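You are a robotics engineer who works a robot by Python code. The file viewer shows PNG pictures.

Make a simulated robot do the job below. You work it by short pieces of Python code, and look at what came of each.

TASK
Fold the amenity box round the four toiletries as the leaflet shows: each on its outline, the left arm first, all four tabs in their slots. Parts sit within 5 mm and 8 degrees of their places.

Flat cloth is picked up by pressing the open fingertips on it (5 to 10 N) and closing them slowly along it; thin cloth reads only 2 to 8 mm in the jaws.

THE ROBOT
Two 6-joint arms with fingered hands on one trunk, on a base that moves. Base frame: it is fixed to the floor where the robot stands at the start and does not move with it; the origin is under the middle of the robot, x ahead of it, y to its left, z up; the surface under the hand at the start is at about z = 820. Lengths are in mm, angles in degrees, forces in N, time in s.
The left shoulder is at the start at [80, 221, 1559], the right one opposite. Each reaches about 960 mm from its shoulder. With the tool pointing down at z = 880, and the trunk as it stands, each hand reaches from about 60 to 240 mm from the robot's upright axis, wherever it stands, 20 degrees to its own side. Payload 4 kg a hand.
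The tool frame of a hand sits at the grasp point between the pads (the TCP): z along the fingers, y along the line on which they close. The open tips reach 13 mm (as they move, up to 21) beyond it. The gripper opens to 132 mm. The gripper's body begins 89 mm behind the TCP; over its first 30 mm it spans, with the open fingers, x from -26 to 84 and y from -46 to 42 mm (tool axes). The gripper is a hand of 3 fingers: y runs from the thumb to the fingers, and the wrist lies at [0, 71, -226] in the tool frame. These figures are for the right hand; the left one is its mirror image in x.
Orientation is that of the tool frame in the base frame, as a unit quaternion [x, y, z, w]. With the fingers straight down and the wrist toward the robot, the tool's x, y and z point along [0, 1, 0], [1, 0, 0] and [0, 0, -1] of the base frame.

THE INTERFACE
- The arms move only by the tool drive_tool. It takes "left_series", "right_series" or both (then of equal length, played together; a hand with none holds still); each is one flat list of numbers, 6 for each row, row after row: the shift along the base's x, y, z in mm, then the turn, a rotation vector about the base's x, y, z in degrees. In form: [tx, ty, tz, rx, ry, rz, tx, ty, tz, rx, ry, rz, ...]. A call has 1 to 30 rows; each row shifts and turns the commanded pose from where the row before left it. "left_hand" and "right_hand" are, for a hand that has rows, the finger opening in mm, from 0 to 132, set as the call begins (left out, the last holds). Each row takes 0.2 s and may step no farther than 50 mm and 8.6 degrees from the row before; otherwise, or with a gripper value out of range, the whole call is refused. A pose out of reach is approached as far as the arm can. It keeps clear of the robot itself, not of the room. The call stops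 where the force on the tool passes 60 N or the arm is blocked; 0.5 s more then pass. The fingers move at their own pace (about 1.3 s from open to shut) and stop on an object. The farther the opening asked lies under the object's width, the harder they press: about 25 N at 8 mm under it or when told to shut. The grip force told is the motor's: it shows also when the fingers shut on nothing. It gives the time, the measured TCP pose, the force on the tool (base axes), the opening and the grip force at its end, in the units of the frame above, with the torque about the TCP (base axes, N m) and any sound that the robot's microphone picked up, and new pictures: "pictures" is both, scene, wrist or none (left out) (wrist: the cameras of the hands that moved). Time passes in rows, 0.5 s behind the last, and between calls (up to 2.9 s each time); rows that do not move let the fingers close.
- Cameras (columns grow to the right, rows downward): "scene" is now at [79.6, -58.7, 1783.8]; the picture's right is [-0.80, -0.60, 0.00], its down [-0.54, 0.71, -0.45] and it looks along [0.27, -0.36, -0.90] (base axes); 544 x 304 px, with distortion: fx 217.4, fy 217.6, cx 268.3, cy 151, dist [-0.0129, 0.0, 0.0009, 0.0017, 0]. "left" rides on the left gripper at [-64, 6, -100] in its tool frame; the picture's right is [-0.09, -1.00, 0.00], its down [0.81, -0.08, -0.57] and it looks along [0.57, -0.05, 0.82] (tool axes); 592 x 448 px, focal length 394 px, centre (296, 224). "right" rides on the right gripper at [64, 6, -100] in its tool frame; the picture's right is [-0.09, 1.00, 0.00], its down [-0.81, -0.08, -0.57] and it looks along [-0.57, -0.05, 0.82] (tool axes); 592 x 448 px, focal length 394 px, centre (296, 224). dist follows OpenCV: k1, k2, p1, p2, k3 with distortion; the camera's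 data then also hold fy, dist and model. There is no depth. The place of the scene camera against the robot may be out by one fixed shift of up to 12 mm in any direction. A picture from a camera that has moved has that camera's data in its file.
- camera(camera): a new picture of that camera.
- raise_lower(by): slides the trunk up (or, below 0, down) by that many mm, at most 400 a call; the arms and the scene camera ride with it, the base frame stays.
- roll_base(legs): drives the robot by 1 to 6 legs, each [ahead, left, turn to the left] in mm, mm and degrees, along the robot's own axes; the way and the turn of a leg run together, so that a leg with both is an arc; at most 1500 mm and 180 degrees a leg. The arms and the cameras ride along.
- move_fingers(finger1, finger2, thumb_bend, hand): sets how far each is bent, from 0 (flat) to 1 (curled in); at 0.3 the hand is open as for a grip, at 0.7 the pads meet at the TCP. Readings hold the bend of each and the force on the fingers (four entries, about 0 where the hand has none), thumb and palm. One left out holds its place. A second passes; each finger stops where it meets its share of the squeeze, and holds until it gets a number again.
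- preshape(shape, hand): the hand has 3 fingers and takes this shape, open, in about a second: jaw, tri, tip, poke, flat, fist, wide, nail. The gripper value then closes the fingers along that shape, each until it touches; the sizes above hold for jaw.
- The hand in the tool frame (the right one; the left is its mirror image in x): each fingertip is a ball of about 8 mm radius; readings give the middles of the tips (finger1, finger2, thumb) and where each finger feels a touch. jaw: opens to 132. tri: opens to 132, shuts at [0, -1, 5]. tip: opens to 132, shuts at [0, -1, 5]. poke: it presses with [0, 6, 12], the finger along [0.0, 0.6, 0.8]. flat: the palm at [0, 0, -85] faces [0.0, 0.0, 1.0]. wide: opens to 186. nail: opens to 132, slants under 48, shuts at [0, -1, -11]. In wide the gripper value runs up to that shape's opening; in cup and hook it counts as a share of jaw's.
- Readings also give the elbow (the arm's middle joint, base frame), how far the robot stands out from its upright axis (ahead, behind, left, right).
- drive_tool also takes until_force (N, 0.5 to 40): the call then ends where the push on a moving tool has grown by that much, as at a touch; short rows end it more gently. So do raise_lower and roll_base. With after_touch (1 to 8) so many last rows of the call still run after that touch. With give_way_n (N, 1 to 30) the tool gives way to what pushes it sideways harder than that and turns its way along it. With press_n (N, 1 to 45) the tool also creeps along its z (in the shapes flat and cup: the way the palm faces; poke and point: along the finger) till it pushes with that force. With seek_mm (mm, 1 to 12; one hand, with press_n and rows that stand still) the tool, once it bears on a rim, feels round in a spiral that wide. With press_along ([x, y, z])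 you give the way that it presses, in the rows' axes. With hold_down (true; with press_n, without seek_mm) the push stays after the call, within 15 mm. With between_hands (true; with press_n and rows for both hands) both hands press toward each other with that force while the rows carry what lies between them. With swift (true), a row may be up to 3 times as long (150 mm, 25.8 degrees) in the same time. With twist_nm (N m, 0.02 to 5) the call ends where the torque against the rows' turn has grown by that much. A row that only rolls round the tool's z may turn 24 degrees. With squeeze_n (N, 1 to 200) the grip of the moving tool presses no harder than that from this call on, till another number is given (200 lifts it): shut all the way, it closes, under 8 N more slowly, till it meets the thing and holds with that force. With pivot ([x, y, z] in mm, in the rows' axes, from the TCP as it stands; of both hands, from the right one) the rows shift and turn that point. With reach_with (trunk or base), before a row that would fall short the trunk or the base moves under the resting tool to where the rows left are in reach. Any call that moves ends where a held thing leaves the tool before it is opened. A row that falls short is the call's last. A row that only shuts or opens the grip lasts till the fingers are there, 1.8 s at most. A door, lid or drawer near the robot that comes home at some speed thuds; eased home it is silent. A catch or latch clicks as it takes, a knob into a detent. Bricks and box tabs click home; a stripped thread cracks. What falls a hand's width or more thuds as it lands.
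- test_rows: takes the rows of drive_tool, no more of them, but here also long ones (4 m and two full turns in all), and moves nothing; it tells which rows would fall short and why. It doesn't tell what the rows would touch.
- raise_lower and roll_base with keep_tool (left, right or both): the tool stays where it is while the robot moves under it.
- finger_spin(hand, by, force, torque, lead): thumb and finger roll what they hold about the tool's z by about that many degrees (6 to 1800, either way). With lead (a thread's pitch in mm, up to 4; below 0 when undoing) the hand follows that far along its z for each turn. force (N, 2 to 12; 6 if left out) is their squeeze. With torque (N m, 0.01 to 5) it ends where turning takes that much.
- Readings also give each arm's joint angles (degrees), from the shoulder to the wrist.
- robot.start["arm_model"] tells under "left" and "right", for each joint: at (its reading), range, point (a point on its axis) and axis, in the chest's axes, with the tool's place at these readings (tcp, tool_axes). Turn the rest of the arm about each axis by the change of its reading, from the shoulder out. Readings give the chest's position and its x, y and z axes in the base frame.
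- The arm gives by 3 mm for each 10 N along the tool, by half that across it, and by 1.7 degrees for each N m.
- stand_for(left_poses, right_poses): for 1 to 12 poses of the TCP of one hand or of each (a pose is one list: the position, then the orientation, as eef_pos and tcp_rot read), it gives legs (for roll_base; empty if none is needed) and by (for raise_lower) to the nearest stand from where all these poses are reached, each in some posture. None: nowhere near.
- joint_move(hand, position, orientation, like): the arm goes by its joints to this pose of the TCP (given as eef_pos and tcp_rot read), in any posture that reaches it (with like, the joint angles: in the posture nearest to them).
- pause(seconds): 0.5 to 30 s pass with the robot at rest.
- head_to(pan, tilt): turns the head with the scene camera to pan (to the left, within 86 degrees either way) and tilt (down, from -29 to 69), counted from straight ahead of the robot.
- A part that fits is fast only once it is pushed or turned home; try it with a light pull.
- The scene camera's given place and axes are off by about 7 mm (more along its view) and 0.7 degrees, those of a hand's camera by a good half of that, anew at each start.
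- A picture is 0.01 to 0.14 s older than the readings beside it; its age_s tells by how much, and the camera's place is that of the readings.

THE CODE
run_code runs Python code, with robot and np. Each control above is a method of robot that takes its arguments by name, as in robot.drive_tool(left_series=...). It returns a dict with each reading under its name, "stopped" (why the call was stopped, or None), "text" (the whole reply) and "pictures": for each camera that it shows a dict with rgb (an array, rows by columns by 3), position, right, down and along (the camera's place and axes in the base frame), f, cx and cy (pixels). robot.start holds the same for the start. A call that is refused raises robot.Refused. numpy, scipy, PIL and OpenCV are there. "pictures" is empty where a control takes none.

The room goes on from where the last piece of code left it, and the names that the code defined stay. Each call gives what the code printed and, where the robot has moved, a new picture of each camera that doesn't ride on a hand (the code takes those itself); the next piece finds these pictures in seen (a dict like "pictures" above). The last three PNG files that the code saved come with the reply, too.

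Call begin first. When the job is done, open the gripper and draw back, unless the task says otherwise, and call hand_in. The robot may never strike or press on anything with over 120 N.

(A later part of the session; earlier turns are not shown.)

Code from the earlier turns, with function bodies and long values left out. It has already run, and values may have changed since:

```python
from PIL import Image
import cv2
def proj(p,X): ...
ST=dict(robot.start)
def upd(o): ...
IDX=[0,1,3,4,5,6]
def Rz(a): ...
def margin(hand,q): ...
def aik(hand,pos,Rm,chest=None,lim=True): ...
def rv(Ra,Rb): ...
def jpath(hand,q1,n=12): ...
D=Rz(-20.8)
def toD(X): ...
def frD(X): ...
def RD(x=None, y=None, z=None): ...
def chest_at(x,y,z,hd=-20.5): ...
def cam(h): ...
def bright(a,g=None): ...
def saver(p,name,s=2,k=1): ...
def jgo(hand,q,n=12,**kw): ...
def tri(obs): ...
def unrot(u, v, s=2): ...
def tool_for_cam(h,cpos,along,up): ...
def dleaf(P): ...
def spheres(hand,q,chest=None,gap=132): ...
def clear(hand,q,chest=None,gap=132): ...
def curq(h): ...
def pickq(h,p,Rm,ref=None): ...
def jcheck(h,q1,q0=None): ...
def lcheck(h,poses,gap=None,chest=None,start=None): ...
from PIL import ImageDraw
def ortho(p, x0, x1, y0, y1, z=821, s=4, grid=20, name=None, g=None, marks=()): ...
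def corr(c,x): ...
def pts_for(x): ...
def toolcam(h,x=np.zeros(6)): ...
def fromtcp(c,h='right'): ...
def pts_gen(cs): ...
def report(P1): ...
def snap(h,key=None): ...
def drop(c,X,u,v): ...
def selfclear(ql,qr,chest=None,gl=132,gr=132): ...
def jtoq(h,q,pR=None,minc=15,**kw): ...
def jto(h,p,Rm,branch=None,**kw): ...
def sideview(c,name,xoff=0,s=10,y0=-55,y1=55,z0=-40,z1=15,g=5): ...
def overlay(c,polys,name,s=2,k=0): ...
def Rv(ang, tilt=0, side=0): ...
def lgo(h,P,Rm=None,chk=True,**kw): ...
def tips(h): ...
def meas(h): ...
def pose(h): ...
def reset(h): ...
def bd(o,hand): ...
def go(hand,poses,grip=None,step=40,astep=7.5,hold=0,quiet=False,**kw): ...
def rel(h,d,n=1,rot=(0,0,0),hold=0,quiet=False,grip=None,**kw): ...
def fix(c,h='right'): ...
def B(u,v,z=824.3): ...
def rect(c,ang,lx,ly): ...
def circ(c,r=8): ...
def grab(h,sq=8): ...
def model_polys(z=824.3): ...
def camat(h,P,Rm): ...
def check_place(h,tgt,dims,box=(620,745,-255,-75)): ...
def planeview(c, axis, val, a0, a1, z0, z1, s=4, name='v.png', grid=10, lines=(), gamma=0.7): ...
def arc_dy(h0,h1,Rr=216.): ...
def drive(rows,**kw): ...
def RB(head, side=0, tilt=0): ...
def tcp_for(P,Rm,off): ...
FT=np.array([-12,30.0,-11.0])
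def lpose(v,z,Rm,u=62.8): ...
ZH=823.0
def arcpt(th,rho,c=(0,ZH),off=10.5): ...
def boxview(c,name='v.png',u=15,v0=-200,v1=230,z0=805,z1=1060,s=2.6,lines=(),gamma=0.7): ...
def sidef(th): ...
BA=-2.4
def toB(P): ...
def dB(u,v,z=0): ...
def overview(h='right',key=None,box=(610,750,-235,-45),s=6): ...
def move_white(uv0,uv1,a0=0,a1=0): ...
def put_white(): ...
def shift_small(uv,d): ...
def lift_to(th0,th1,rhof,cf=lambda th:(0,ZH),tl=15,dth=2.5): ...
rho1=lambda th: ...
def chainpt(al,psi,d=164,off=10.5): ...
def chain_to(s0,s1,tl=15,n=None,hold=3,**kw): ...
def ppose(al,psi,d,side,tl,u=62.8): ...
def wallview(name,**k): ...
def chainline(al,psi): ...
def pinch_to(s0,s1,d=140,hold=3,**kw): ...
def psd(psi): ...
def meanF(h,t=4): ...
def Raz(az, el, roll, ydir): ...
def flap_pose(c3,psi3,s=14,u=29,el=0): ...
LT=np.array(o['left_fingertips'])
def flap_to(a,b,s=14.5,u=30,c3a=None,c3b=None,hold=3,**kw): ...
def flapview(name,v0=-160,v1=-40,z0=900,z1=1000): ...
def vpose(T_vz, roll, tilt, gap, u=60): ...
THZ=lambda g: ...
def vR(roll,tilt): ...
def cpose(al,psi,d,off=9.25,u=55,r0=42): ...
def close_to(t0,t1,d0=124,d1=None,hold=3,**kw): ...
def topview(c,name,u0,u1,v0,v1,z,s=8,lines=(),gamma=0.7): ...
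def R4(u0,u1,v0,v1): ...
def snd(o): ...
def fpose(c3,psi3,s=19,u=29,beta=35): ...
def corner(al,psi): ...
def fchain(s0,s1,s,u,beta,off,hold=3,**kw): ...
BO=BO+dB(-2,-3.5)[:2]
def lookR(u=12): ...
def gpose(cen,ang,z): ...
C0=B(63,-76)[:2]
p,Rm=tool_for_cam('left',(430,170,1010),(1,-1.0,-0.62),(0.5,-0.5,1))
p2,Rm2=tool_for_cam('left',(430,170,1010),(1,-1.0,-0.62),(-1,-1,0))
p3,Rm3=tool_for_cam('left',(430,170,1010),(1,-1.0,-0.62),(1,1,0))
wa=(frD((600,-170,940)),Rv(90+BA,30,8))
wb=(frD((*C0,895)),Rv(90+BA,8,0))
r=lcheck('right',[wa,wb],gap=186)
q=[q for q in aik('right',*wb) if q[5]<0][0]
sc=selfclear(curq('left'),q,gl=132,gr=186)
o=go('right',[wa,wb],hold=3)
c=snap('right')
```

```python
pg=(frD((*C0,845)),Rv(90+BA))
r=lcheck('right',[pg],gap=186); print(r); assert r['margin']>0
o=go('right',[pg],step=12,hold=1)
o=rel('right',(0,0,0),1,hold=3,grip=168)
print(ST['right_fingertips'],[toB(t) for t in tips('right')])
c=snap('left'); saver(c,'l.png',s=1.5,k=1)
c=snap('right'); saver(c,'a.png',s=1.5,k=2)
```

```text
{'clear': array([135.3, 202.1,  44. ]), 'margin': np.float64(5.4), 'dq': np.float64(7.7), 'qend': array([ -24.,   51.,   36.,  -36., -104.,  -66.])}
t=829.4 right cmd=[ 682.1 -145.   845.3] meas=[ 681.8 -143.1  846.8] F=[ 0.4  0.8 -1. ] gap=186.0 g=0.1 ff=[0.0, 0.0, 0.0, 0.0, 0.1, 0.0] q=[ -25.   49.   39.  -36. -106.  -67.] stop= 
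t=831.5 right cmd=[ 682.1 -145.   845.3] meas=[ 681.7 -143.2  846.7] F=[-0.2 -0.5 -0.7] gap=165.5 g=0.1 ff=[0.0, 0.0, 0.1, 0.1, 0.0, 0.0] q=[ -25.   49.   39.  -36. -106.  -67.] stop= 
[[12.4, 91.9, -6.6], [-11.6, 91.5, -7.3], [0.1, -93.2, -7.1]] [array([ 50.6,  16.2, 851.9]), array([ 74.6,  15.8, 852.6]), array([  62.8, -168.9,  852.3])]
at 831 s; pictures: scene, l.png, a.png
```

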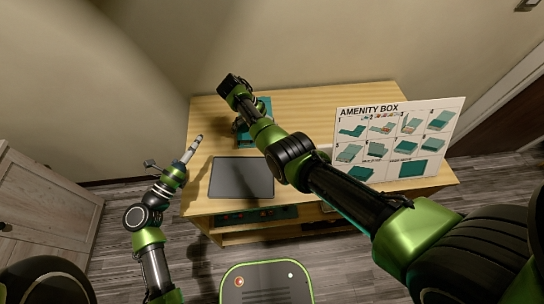

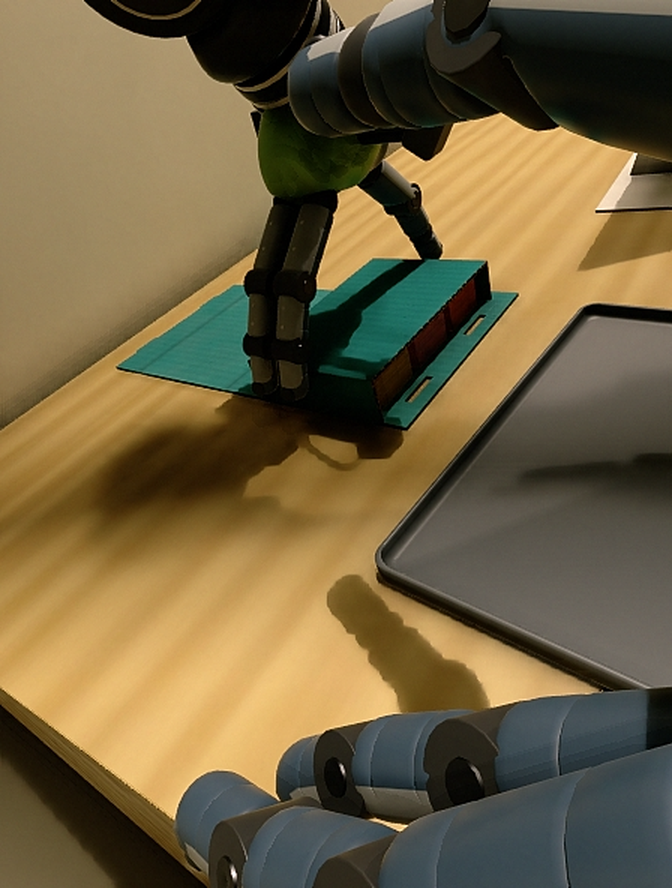

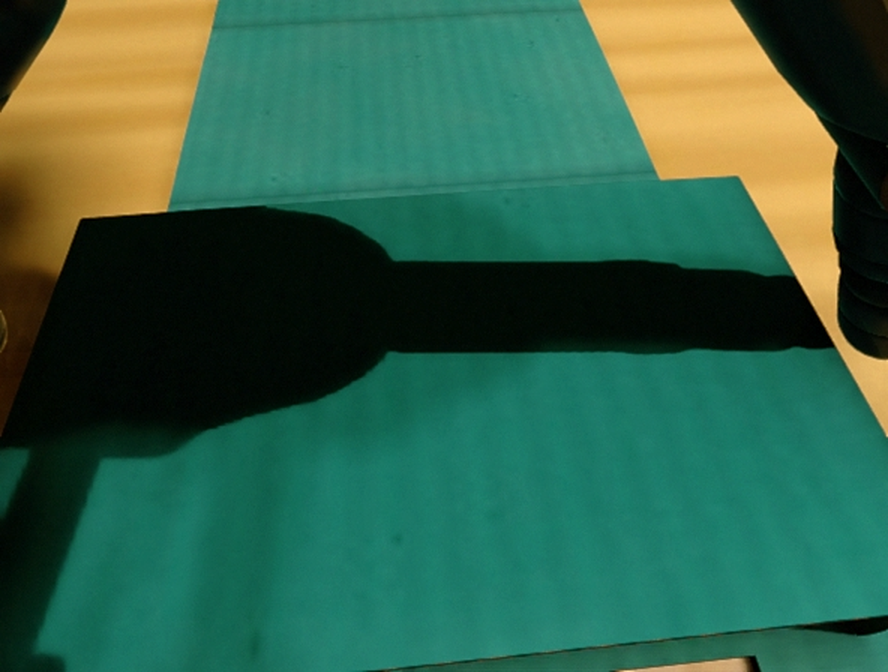

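```python
c=snap('right'); topview(c,'c.png',0,130,-175,20,855,s=5,lines=[R4(15,110.7,1.3,-153)])
o=rel('right',(0,0,-2.5),1,hold=1)
o=rel('right',(0,0,0),1,hold=3,grip=130,squeeze_n=5)
print(ST['right_fingertips'],o.get('right_touch'),[toB(t) for t in tips('right')],snd(o))
c=snap('left'); saver(c,'l.png',s=1.5,k=1)
c=snap('right'); saver(c,'a.png',s=1.5,k=2)
```

```text
t=832.6 right cmd=[ 682.  -144.8  843. ] meas=[ 681.7 -143.8  844.5] F=[0.1 0.1 0.1] gap=165.5 g=0.0 ff=[0.1, 0.1, 0.0, 0.0, 0.0, 0.0] q=[ -25.   49.   38.  -36. -105.  -67.] stop= 
t=834.5 right cmd=[ 682.  -144.8  843. ] meas=[ 682.3 -145.1  845.3] F=[-0.9 -0.9  1.9] gap=156.6 g=5.3 ff=[3.0, 3.7, 0.0, 0.1, 7.8, 0.0] q=[ -25.   49.   38.  -36. -105.  -67.] stop= 
[[12.8, 85.8, -3.3], [-12.5, 86.2, -2.2], [0.4, -86.5, -3.1]] [[10.6, 79.2, -8.3], [-12.4, 78.3, -8.2], [0.2, -77.5, -7.4]] [array([ 50.1,  10.3, 846.4]), array([ 75.4,  10.7, 845.3]), array([  62.4, -162. ,  846. ])] []
at 834 s; pictures: scene, c.png, l.png, a.png
```

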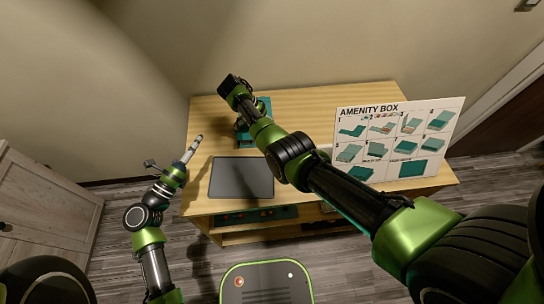

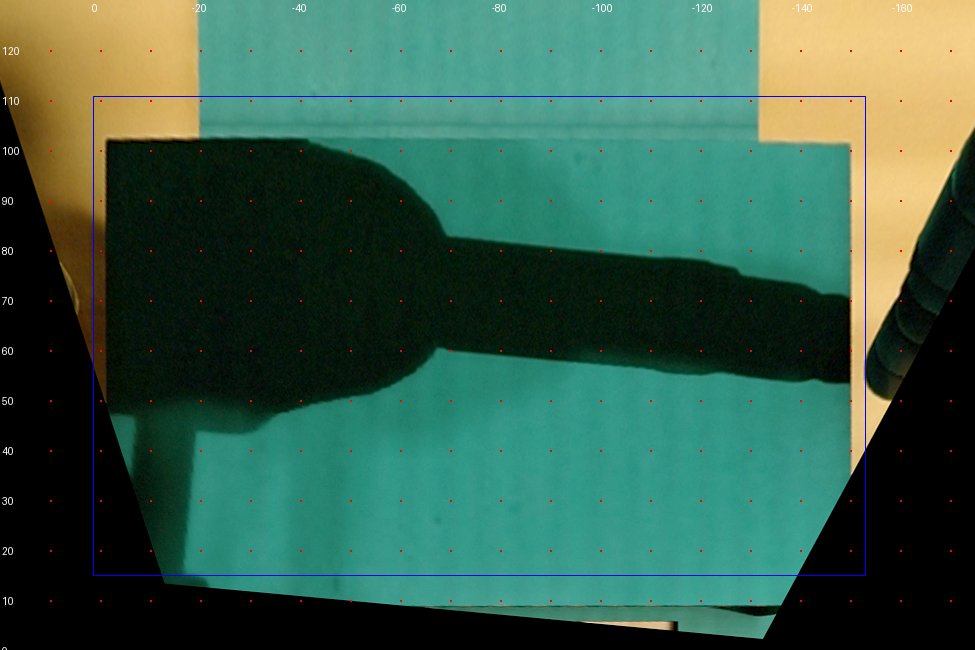

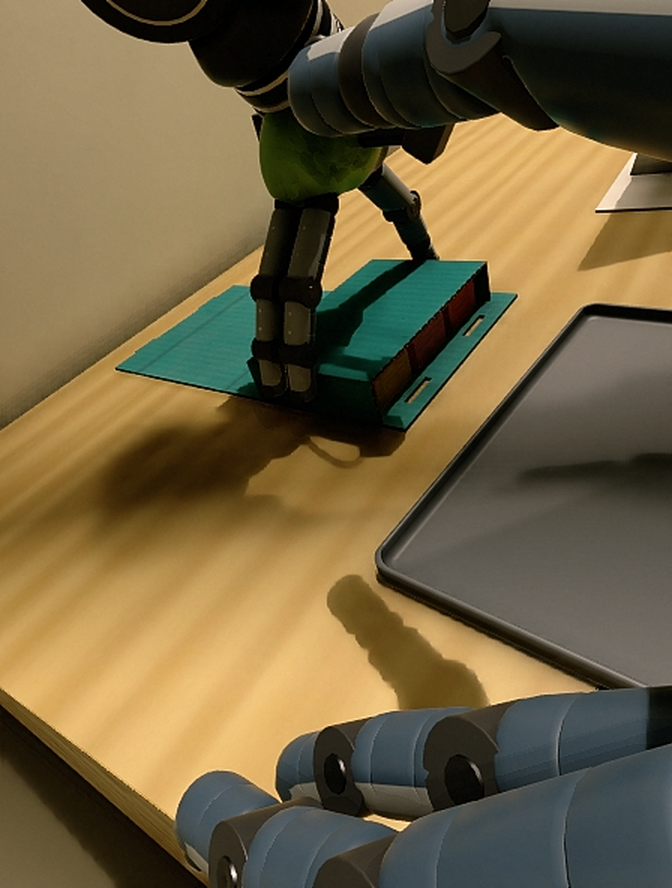

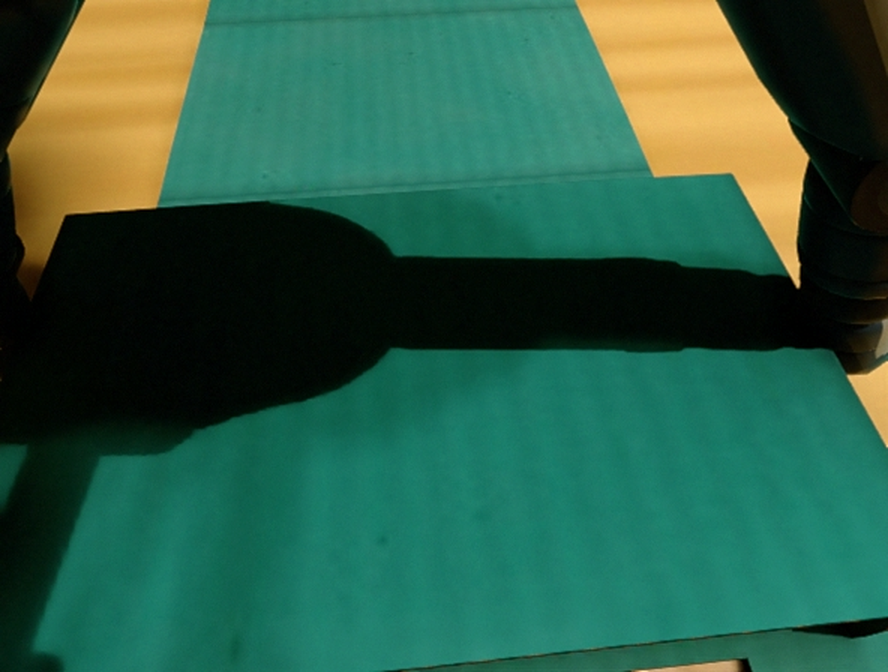

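```python
o=rel('right',dB(12,0,0),4,hold=1)
o=rel('right',(0,0,0),12,rot=(0,0,30),hold=3); print(o['right_ft_torque'],snd(o))
c=snap('left'); saver(c,'l.png',s=1.5,k=1)
c=snap('right'); saver(c,'a.png',s=1.5,k=2)
```

```text
t=836.2 right cmd=[ 693.8 -145.2  843.1] meas=[ 692.8 -144.2  843.9] F=[-1.2 -0.2  1.1] gap=156.7 g=5.1 ff=[3.2, 3.8, 0.0, 0.0, 6.9, 0.0] q=[ -24.   54.   30.  -36. -102.  -65.] stop= 
t=839.9 right cmd=[ 693.6 -145.1  843.3] meas=[ 692.1 -144.9  844.5] F=[0.3 0.3 1.9] gap=156.7 g=4.9 ff=[3.3, 3.8, 0.1, 0.0, 7.0, 0.0] q=[-25.  42.  51. -40. -91. -94.] stop= 
[-0.03, -0.02, -0.07] []
at 840 s; pictures: scene, l.png, a.png
```

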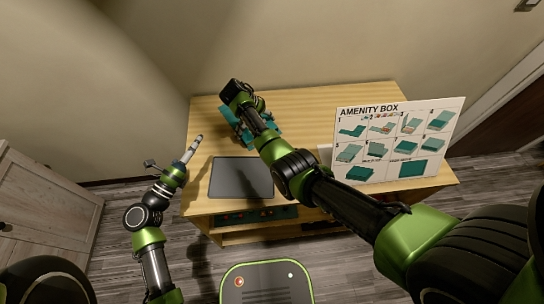

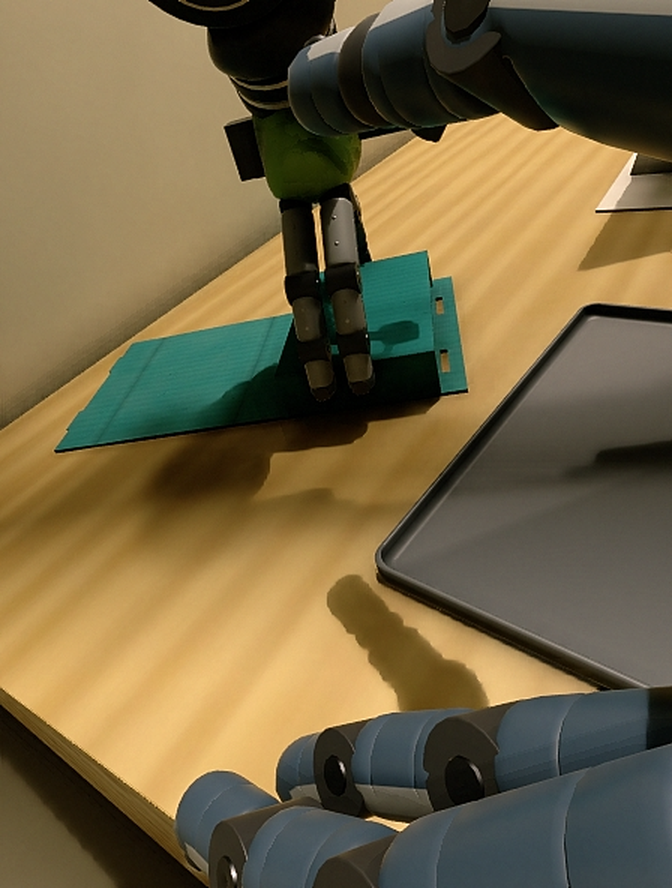

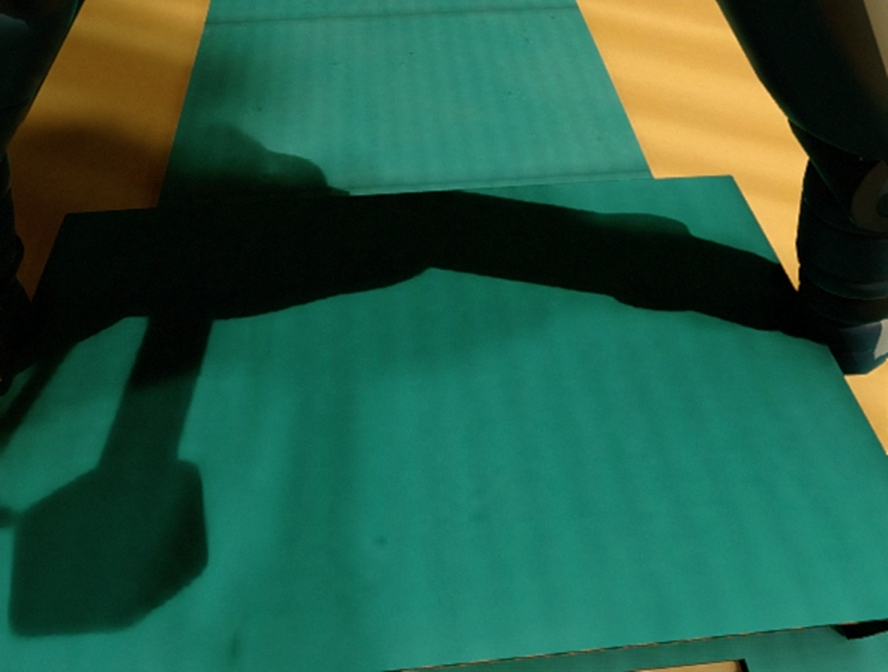

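```python
p,Rm=pose('right'); pe=(frD((692,-52,843)),D@Rz(61)@D.T@Rm)
q=[q for q in aik('right',*pe) if q[5]<0][0]; sc=selfclear(curq('left'),q,gl=132,gr=160); print(sc,margin('right',q)); assert sc>20
o=rel('right',(0,0,0),24,rot=(0,0,61),hold=2); print(o['right_ft_torque'],snd(o))
o=rel('right',(-2,93,0),22,hold=4); print(o['right_ft_torque'],snd(o))
c=snap('left'); saver(c,'l.png',s=1.5,k=1)
c=snap('right','rot1'); saver(c,'a.png',s=1.5,k=2)
ortho(c,590,800,-20,200,z=823.3,s=4,grid=20,name='o1.png')
```

```text
87.81907598423041 27.013204691768664
t=845.8 right cmd=[ 693.6 -145.1  843.3] meas=[ 692.1 -145.3  844.9] F=[ 0.3 -0.7  3.3] gap=155.9 g=4.6 ff=[3.2, 3.1, 0.0, 0.0, 6.8, 0.0] q=[ -21.   30.   72.  -16.  -65. -156.] stop= 
[-0.05, -0.07, -0.13] []
t=851.7 right cmd=[691.6 -52.1 843.3] meas=[692.8 -52.6 843.7] F=[-0.3 -1.7  5.2] gap=155.0 g=5.1 ff=[3.8, 2.8, 0.0, 0.1, 6.5, 0.0] q=[ -29.   38.   60.  -22.  -63. -145.] stop= 
[0.02, -0.02, 0.01] []
at 852 s; pictures: scene, l.png, a.png, o1.png
```

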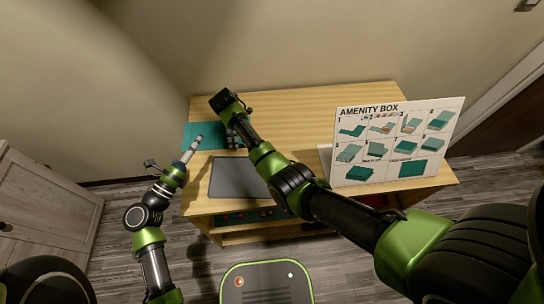

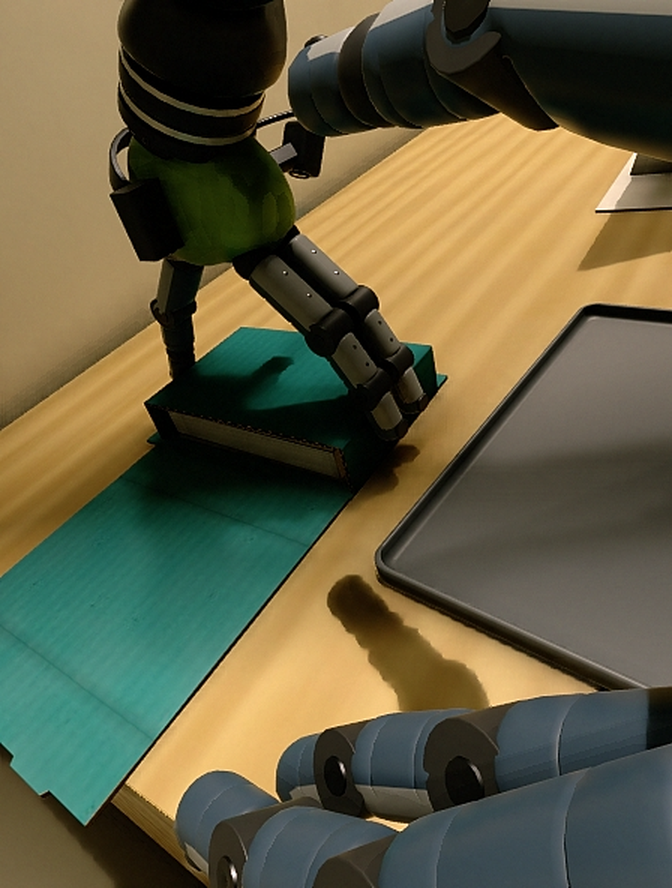

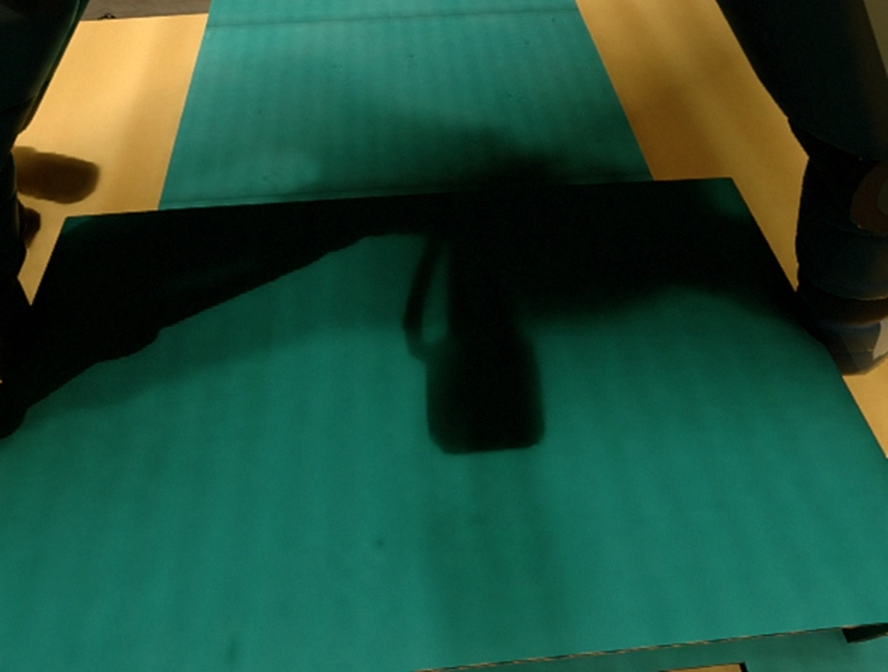

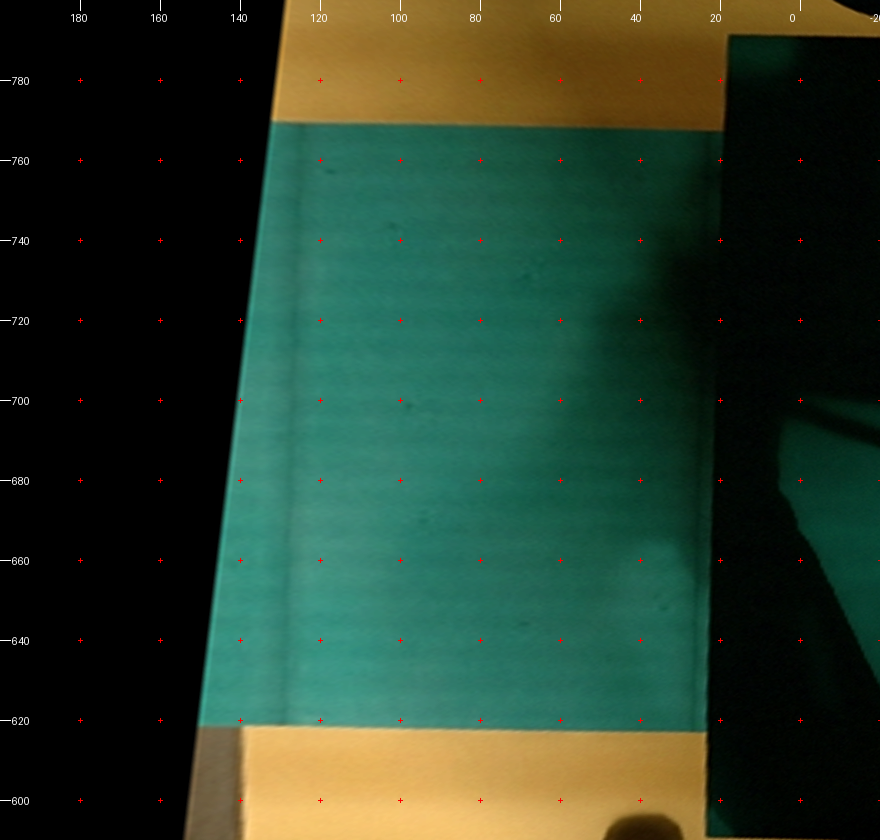

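```python
o=rel('right',(0,7,0),3,hold=2)
o=rel('right',(0,0,0),1,hold=3,grip=186)
o=rel('right',(0,0,55),4,hold=1)
o=robot.preshape(shape='jaw',hand='right'); upd(o)
c=snap('left'); saver(c,'l.png',s=1.5,k=1)
p,Rm=tool_for_cam('right',(690,-10,1090),(0,0.2,-1),(0,1,0))
print(toD(p),lcheck('right',[(p,Rm)],gap=132)); print([(np.round(q[IDX]),margin('right',q),selfclear(curq('left'),q)) for q in aik('right',p,Rm)])
p,Rm=tool_for_cam('right',(690,-10,1090),(0,0.2,-1),(0,-1,0))
print(toD(p),lcheck('right',[(p,Rm)],gap=132)); print([(np.round(q[IDX]),margin('right',q),selfclear(curq('left'),q)) for q in aik('right',p,Rm)])
```

```text
t=853.4 right cmd=[691.6 -45.1 843.3] meas=[690.5 -45.3 844.1] F=[ 0.1 -2.1  5.2] gap=154.9 g=5.0 ff=[3.8, 2.7, 0.0, 0.0, 7.0, 0.0] q=[ -30.   38.   58.  -22.  -63. -144.] stop= 
t=856.4 right cmd=[691.6 -45.1 843.3] meas=[690.4 -45.3 844.2] F=[-1.1 -0.3  0.5] gap=185.6 g=0.0 ff=[0.1, 0.1, 0.0, 0.1, 0.1, 0.1] q=[ -30.   38.   58.  -22.  -63. -144.] stop= 
t=858.0 right cmd=[691.5 -45.  898.4] meas=[690.9 -44.6 898.9] F=[ 0.6 -0.3 -0.4] gap=185.6 g=0.0 ff=[0.0, 0.1, 0.0, 0.1, 0.0, 0.1] q=[ -30.   39.   66.  -21.  -71. -148.] stop= 
[688.5  16.1 974.1] ('unreachable at', array([690.7, -28.4, 919. ]))
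[]
[691.5  10.5 972.9] {'clear': array([197.5, 162.9, 108.2]), 'margin': np.float64(21.0), 'dq': np.float64(7.0), 'qend': array([ -40.,   60.,   35.,  -39.,  -75., -151.])}
[(array([-40.,  60.,  35., 141.,  75.,  29.]), np.float64(22.759872267822857), np.float64(84.61372854744779)), (array([ -40.,   60.,   35.,  -39.,  -75., -151.]), np.float64(21.419185272832436), np.float64(84.5513912846694))]
at 859 s; pictures: scene, l.png
```

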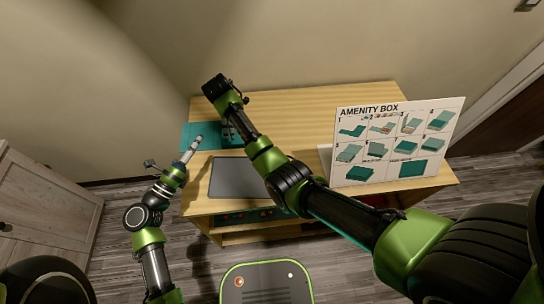

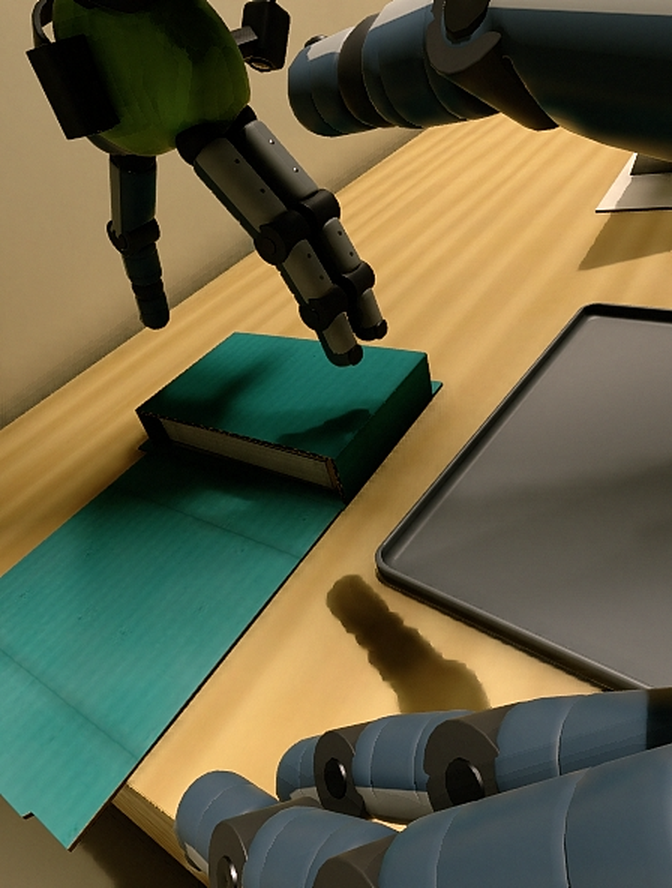

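```python
p,Rm=tool_for_cam('right',(680,-10,1060),(0,0.15,-1),(0,-1,0))
r=lcheck('right',[(p,Rm)],gap=132); assert r['margin']>0
o=go('right',[(p,Rm)],hold=4)
c=snap('right','ov_rot'); saver(c,'a.png',s=1.5,k=2)
ortho(c,595,800,-135,195,z=823.3,s=3.6,grid=10,name='o1.png')
ortho(c,595,800,-135,45,z=854,s=3.6,grid=10,name='o2.png')
```

```text
t=861.2 right cmd=[681.6   4.9 942.1] meas=[682.6   5.9 942.5] F=[-0.6  0.6 -0.3] gap=131.9 g=0.1 ff=[0.0, 0.1, 0.0, 0.1, 0.0, 0.1] q=[ -41.   58.   34.  -42.  -74. -148.] stop=
at 861 s; pictures: scene, a.png, o1.png, o2.png
```

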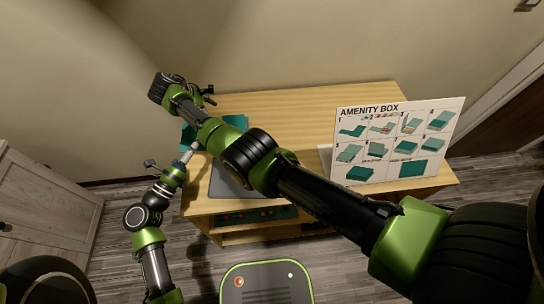

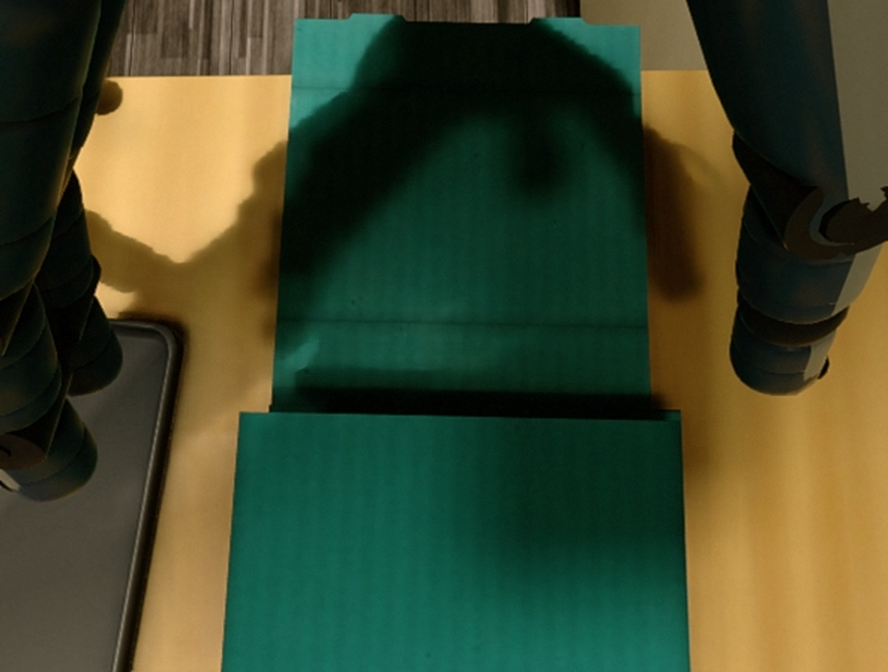

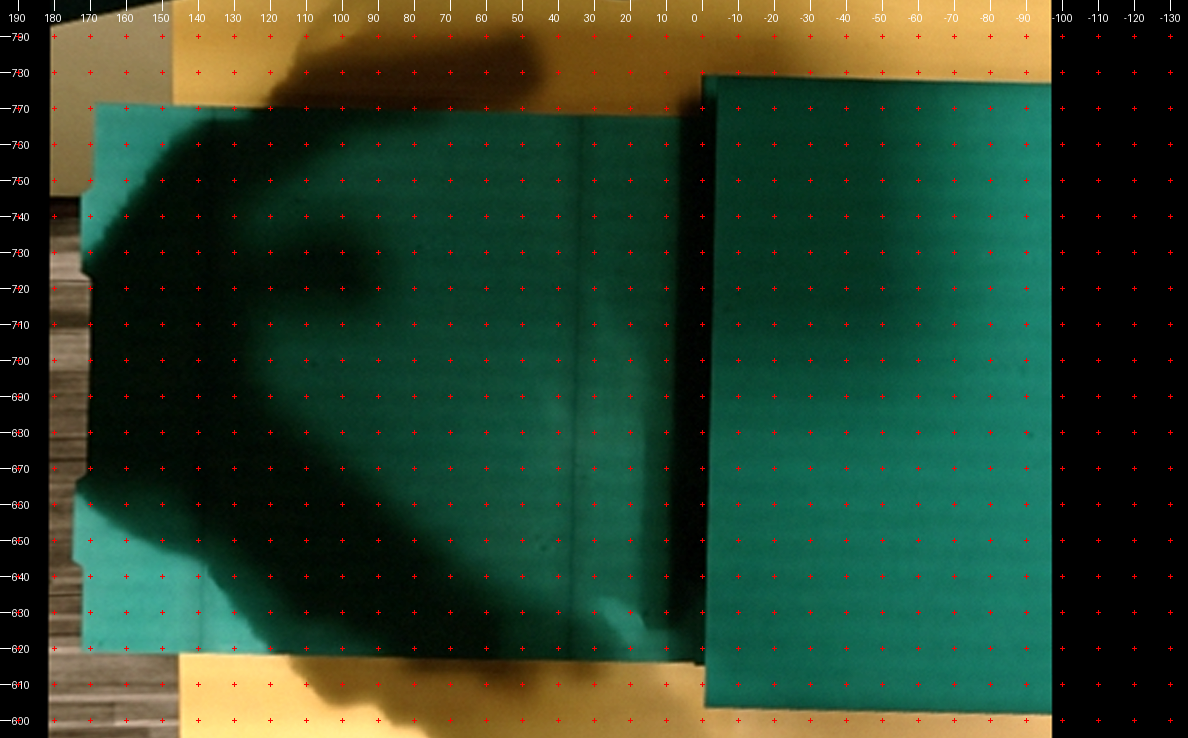

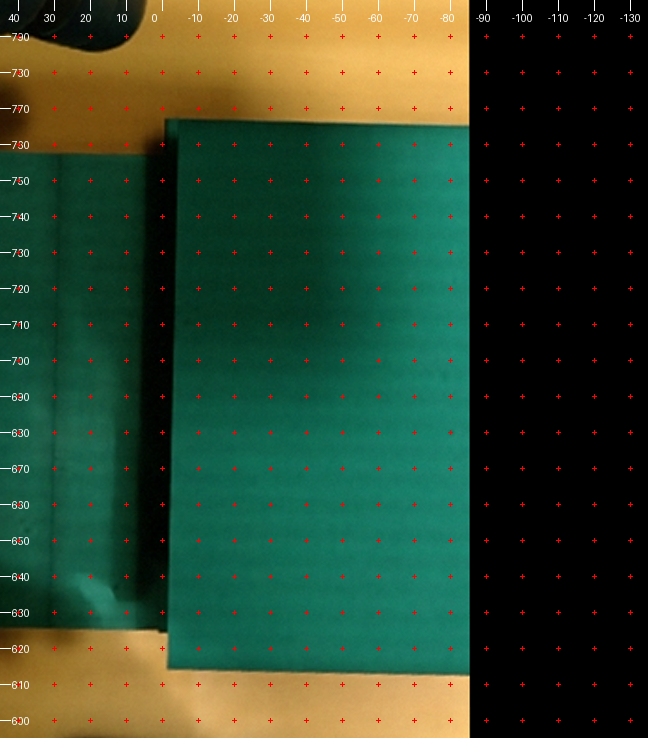

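```python
BO_old,BA_old=BO.copy(),BA
BO=np.array([615.3,2.4]); BA=-1.0
WL,TLn,FLn=34.5,102.3,33.2
def chainpt(al,psi,d=124.5,off=10.5):
    c=(WL*np.cos(np.radians(al)),ZH+WL*np.sin(np.radians(al))); return arcpt(psi,d,c,off)
def lpose(v,z,Rm,u=88): return tcp_for(B(u,v,z),Rm,FT),Rm
print(FT,LT)
TH=np.array([0.2,-71,5.2])
for az in(0,8,15):
    RRp=Raz(az,28,-20,[0,-1,0]); pp=tcp_for(B(13,-75,863.3),RRp,TH)
    print(az,[(np.round(q[IDX]),np.round(clear('right',q,None,180)),round(margin('right',q))) for q in aik('right',pp,RRp)], [np.round(toB(toD(pp+RRp@np.array(t)))) for t in([12,104,-13],[-12,104,-13],[64,6,-100])])
RRp=Raz(8,28,-20,[0,-1,0]); pp=tcp_for(B(13,-75,863.3),RRp,TH); qp=[q for q in aik('right',pp,RRp) if q[5]<0][0]
for al,psi in[(0,0),(30,30),(60,60),(92,92),(92,120),(92,150),(92,165),(92,180)]:
    p,Rm=lpose(*chainpt(al,psi),RB(90,sidef(psi),15))
    print(psi,[(np.round(q[IDX]),np.round(clear('left',q,None,44)),round(margin('left',q)),round(selfclear(q,qp,gl=44,gr=180))) for q in aik('left',p,Rm) if q[5]<0])
print(curq('left')[IDX],curq('right')[IDX])
```

```text
[-12.  30. -11.] [[-12.3 102.5 -12.2]
 [ 11.3 102.3 -12.1]
 [  0.  -72.1   4.7]]
0 [(array([ -22.,    0.,  104., -155.,   53., -114.]), array([118., 319.,  42.]), 9), (array([-22.,   0., 104.,  25., -53.,  66.]), array([118., 319.,  43.]), 43)] [array([  30., -235.,  934.]), array([  20., -244.,  915.]), array([ -39., -126.,  989.])]
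8 [(array([ -17.,    1.,  102., -143.,   56., -126.]), array([ 91., 301.,  44.]), 21), (array([-17.,   1., 102.,  37., -56.,  54.]), array([ 91., 301.,  44.]), 45)] [array([  48., -236.,  925.]), array([  38., -245.,  905.]), array([ -33., -138.,  986.])]
15 [(array([ -13.,    2.,   99., -133.,   60., -134.]), array([ 65., 285.,  45.]), 31), (array([-13.,   2.,  99.,  47., -60.,  46.]), array([ 65., 285.,  45.]), 48)] [array([  64., -235.,  916.]), array([  55., -243.,  896.]), array([ -25., -148.,  983.])]
0 [(array([  21.,   44.,   29.,   69., -101.,   53.]), array([493., 178.,  -9.]), 14, 176)]
30 [(array([  18.,   35.,   62.,   69., -104.,   75.]), array([472., 180.,  74.]), 11, 168)]
60 [(array([  11.,   33.,   79.,   64., -103.,   90.]), array([414., 183., 137.]), 12, 156)]
92 [(array([ -1.,  32.,  86.,  52., -99., 101.]), array([324., 188., 155.]), 16, 104)]
120 [(array([-10.,  33.,  85.,  41., -94., 105.]), array([256., 191., 154.]), 21, 63)]
150 [(array([-18.,  33.,  78.,  30., -87., 107.]), array([198., 194., 112.]), 28, 26)]
165 [(array([-21.,  34.,  72.,  25., -82., 107.]), array([177., 194.,  83.]), 33, 20)]
180 [(array([-23.,  35.,  66.,  21., -77., 107.]), array([162., 194.,  49.]), 38, 6)]
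[ 20.4 -23.2 120.1  99.1 -55.7  52.6] [ -40.8   58.2   33.9  -41.5  -74.3 -148.5]
at 861 s; pictures: none, as the robot has not moved
```

```python
ph=tcp_for(B(-35,-85,935),RRp,TH); qh=[q for q in aik('right',ph,RRp) if q[5]<0][0]
o=rel('right',(-70,-130,40),4)
print(jcheck('right',qh))
o=jtoq('right',qh,(ph,RRp),minc=35,hold=1)
o=robot.move_fingers(finger1=0,finger2=0,thumb_bend=0.32,hand='right'); upd(o); print(ST['right_fingertips'])
TH=np.array(ST['right_fingertips'][2])
o=go('right',[(tcp_for(B(13,-75,885),RRp,TH),RRp)],step=15,hold=3)
c=snap('left'); saver(c,'l.png',s=1.5,k=1)
c=snap('right'); saver(c,'a.png',s=1.5,k=0)
```

```text
t=862.7 right cmd=[ 611.8 -124.9  982.2] meas=[ 612.7 -123.9  982.3] F=[0.3 0.  0. ] gap=131.9 g=0.0 ff=[0.0, 0.1, 0.0, 0.0, 0.0, 0.0] q=[ -35.   33.   88.  -37.  -93. -171.] stop= 
[123.8 249.8  98.2]
Traceback (most recent call last):
  File "code148", line 4, in <module>
    o=jtoq('right',qh,(ph,RRp),minc=35,hold=1)
  File "code27", line 6, in jtoq
    assert sc>minc,('self',sc)
           ^^^^^^^
AssertionError: ('self', np.float64(26.4074742370792))
at 863 s; pictures: scene
```

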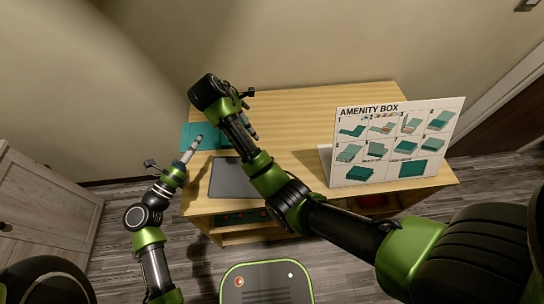

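```python
Rl0=RB(90,-33,20)
pl0=lpose(215,900,Rl0,u=70)[0]; ql=[q for q in aik('left',pl0,Rl0) if q[5]<0][0]; print(ql[IDX],jcheck('left',ql))
o=jtoq('left',ql,(pl0,Rl0),minc=25,hold=1)
o=robot.preshape(shape='nail',hand='left'); upd(o)
o=rel('left',(0,0,0),1,hold=3,grip=44); print(ST['left_fingertips'])
o=jtoq('right',qh,(ph,RRp),minc=35,hold=1)
o=robot.move_fingers(finger1=0,finger2=0,thumb_bend=0.32,hand='right'); upd(o); print(ST['right_fingertips'])
TH=np.array(ST['right_fingertips'][2])
o=go('right',[(tcp_for(B(13,-75,885),RRp,TH),RRp)],step=15,hold=3)
c=snap('left'); saver(c,'l.png',s=1.5,k=0)
c=snap('right'); saver(c,'a.png',s=1.5,k=0)
```

```text
[  26.8   37.4   55.5   73.9 -112.    65.9] [404.1 202.8  14.2]
Traceback (most recent call last):
  File "code149", line 3, in <module>
    o=jtoq('left',ql,(pl0,Rl0),minc=25,hold=1)
  File "code27", line 3, in jtoq
    c=jcheck(h,q); assert c.min()>minc,('clearance',c)
                          ^^^^^^^^^^^^
AssertionError: ('clearance', array([404.1, 202.8,  14.2]))
at 863 s; pictures: none, as the robot has not moved
```

```python
wl=(frD((600,170,975)),RB(90,-25,45))
r=lcheck('left',[wl,(pl0,Rl0)]); print(r)
assert r['margin']>0 and r['clear'].min()>25 and r['dq']<20
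o=go('left',[wl,(pl0,Rl0)],hold=1)
o=robot.preshape(shape='nail',hand='left'); upd(o)
o=rel('left',(0,0,0),1,hold=3,grip=44); print(ST['left_fingertips'])
o=jtoq('right',qh,(ph,RRp),minc=35,hold=1)
o=robot.move_fingers(finger1=0,finger2=0,thumb_bend=0.32,hand='right'); upd(o); print(ST['right_fingertips'])
TH=np.array(ST['right_fingertips'][2])
o=go('right',[(tcp_for(B(13,-75,885),RRp,TH),RRp)],step=15,hold=3)
c=snap('left'); saver(c,'l.png',s=1.5,k=0)
c=snap('right'); saver(c,'a.png',s=1.5,k=0)
```

```text
{'clear': array([409. , 202.8,  54.2]), 'margin': np.float64(2.9), 'dq': np.float64(8.2), 'qend': array([  27.,   37.,   56.,   74., -112.,   66.])}
t=865.8 left cmd=[673.9 185.9 901.4] meas=[673.  186.6 900.3] F=[-0.2  0.7 -0.5] gap=131.8 g=0.1 ff=[0.0, 0.0, 0.0, 0.1, 0.0, 0.0] q=[  27.   36.   58.   74. -113.   66.] stop= 
t=869.5 left cmd=[673.9 185.9 901.4] meas=[673.2 186.7 900.2] F=[-0.9 -0.   1.2] gap=43.6 g=0.1 ff=[0.0, 0.0, 0.1, 0.0, 0.0, 0.0] q=[  27.   36.   58.   74. -113.   66.] stop= 
[[-12.2, 29.7, -11.0], [11.8, 29.3, -11.3], [0.1, -31.2, -12.0]]
t=878.5 right cmd=[ 591.7 -149.1  955.2] meas=[ 591.5 -149.1  955.7] F=[-0.7  0.4  0.1] gap=131.9 g=0.0 ff=[0.0, 0.0, 0.0, 0.0, 0.0, 0.1] q=[-19.  -4. 121.  32. -66.  64.] stop= 
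[[11.7, 93.8, -4.1], [-11.4, 93.1, -4.9], [-0.2, -71.2, 3.9]]
t=882.3 right cmd=[ 641.2 -140.2  904.9] meas=[ 641.1 -142.1  906.8] F=[ 0.4 -0.  -0.8] gap=161.0 g=0.0 ff=[0.1, 0.0, 0.0, 0.0, 0.0, 0.0] q=[-18.   1. 106.  35. -59.  57.] stop=
at 882 s; pictures: scene, l.png, a.png
```

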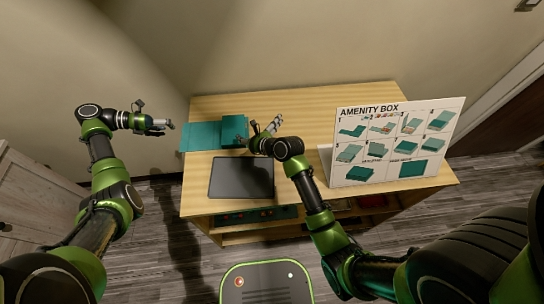

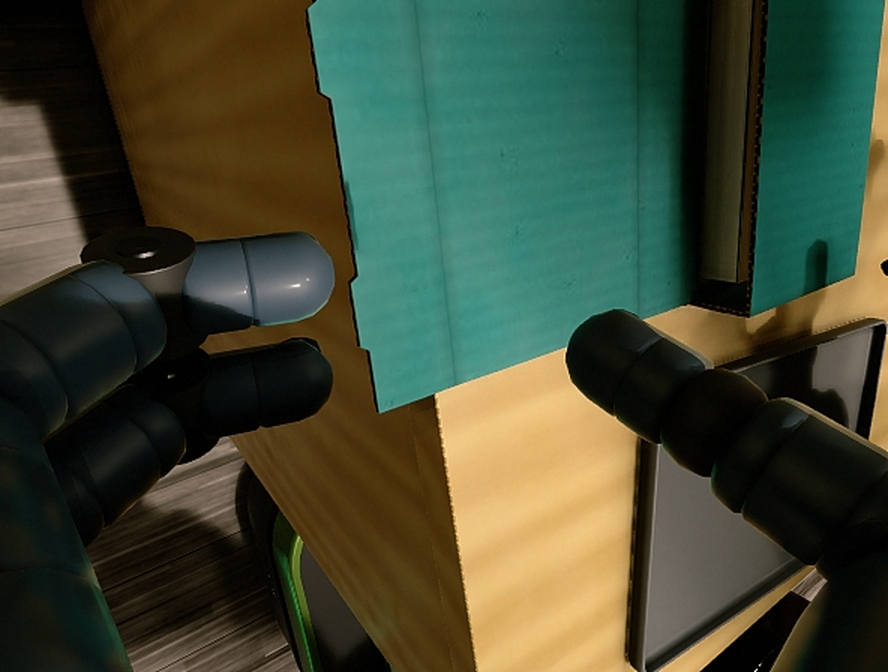

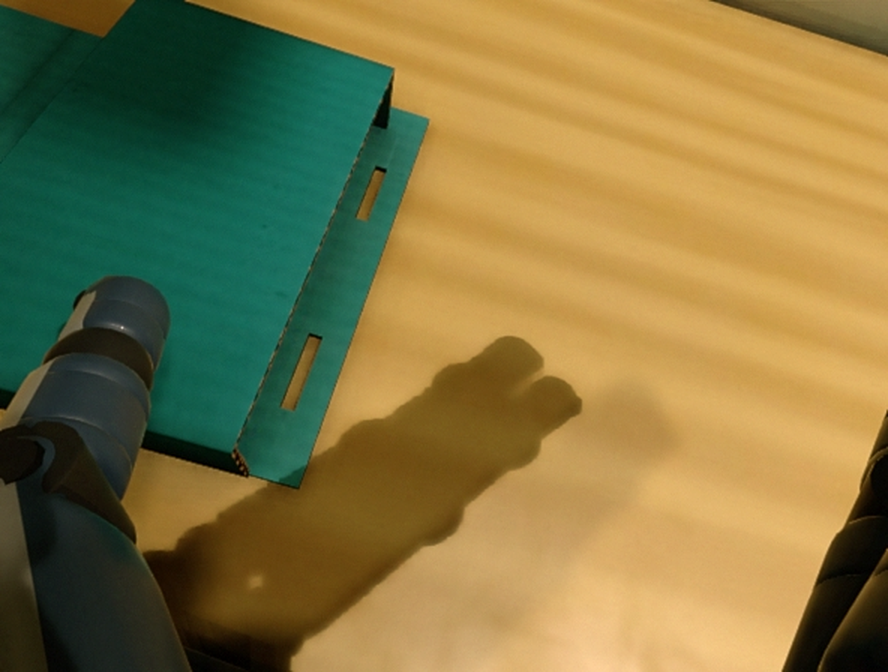

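```python
o=rel('right',(0,0,-30),12,until_force=3); print(toB(tips('right')[2]))
o=rel('right',(0,0,0),1,hold=7,press_n=10,press_along=[0,0,-1],hold_down=True); print(o.get('right_touch'), toB(tips('right')[2]))
Rl=RB(90,-33,15)
P=[lpose(200,850,Rl,u=85),lpose(197,811,Rl,u=88)]
r=lcheck('left',P); print(r); assert r['margin']>0
o=go('left',P,step=15,hold=4)
c=snap('left','rear1'); saver(c,'l.png',s=1.5,k=0)
print(toB(toD(c['position'])),[toB(t) for t in tips('left')])
def endview(c,name,v,u0=-10,u1=175,z0=810,z1=870,s=6,lines=(),gamma=0.5):
    us=u1-np.arange(int((u1-u0)*s))/s; zs=z1-np.arange(int((z1-z0)*s))/s
    Zz,U=np.meshgrid(zs,us,indexing='ij'); P=np.stack([U,np.full_like(U,v),Zz],-1).reshape(-1,3)@Rz(BA).T+np.r_[BO,0]
    uv=proj(c,frD(P)).reshape(U.shape+(2,)).astype(np.float32); im=cv2.remap(c['rgb'],uv[...,0]-.5,uv[...,1]-.5,cv2.INTER_CUBIC)
    I=Image.fromarray((255*(bright(im)/255.)**gamma).astype(np.uint8)); d=ImageDraw.Draw(I)
    for z in range(int(np.ceil(z0/10)*10),int(z1),10):
        r=(z1-z)*s; d.text((2,r-5),str(z),fill='white')
        for a in range(int(np.ceil(u0/10)*10),int(u1),10): x=(u1-a)*s; d.point([(x,r),(x+1,r),(x,r+1),(x+1,r+1)],fill='red')
    for a in range(int(np.ceil(u0/20)*20),int(u1),20): d.text(((u1-a)*s-8,2),str(a),fill='white')
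    for L in lines: d.line([((u1-a)*s,(z1-z)*s) for a,z in L],fill='blue')
    I.save(name)
endview(c,'b.png',-9.6,lines=[[(8.3,823.5),(8.3,843),(143.7,843),(143.7,823.5)]])
```

```text
t=885.1 right cmd=[ 641.2 -140.2  882.9] meas=[ 639.9 -139.1  882.9] F=[ 0.3 -0.8  1.5] gap=159.7 g=1.0 ff=[0.0, 0.0, 0.0, 0.0, 1.2, 0.0] q=[-18.   0. 103.  37. -56.  55.] stop=stopped in row 12 (right hand): the force on the tool changed by as much as 
[ 13.  -75.3 863.3]
t=887.4 right cmd=[ 638.9 -141.   881.9] meas=[ 638.9 -141.   881.9] F=[-2.  -2.3  9.5] gap=159.2 g=4.4 ff=[0.0, 0.1, 0.1, 0.1, 9.4, 0.1] q=[-17.   0. 102.  38. -55.  54.] stop= 
[None, None, [-5.3, -80.0, 11.3]] [ 10.9 -75.7 863.5]
('unreachable at', array([691.8, 167.9, 827.8]))
Traceback (most recent call last):
  File "code151", line 5, in <module>
    r=lcheck('left',P); print(r); assert r['margin']>0
                                         ~^^^^^^^^^^
TypeError: tuple indices must be integers or slices, not str
at 887 s; pictures: scene
```

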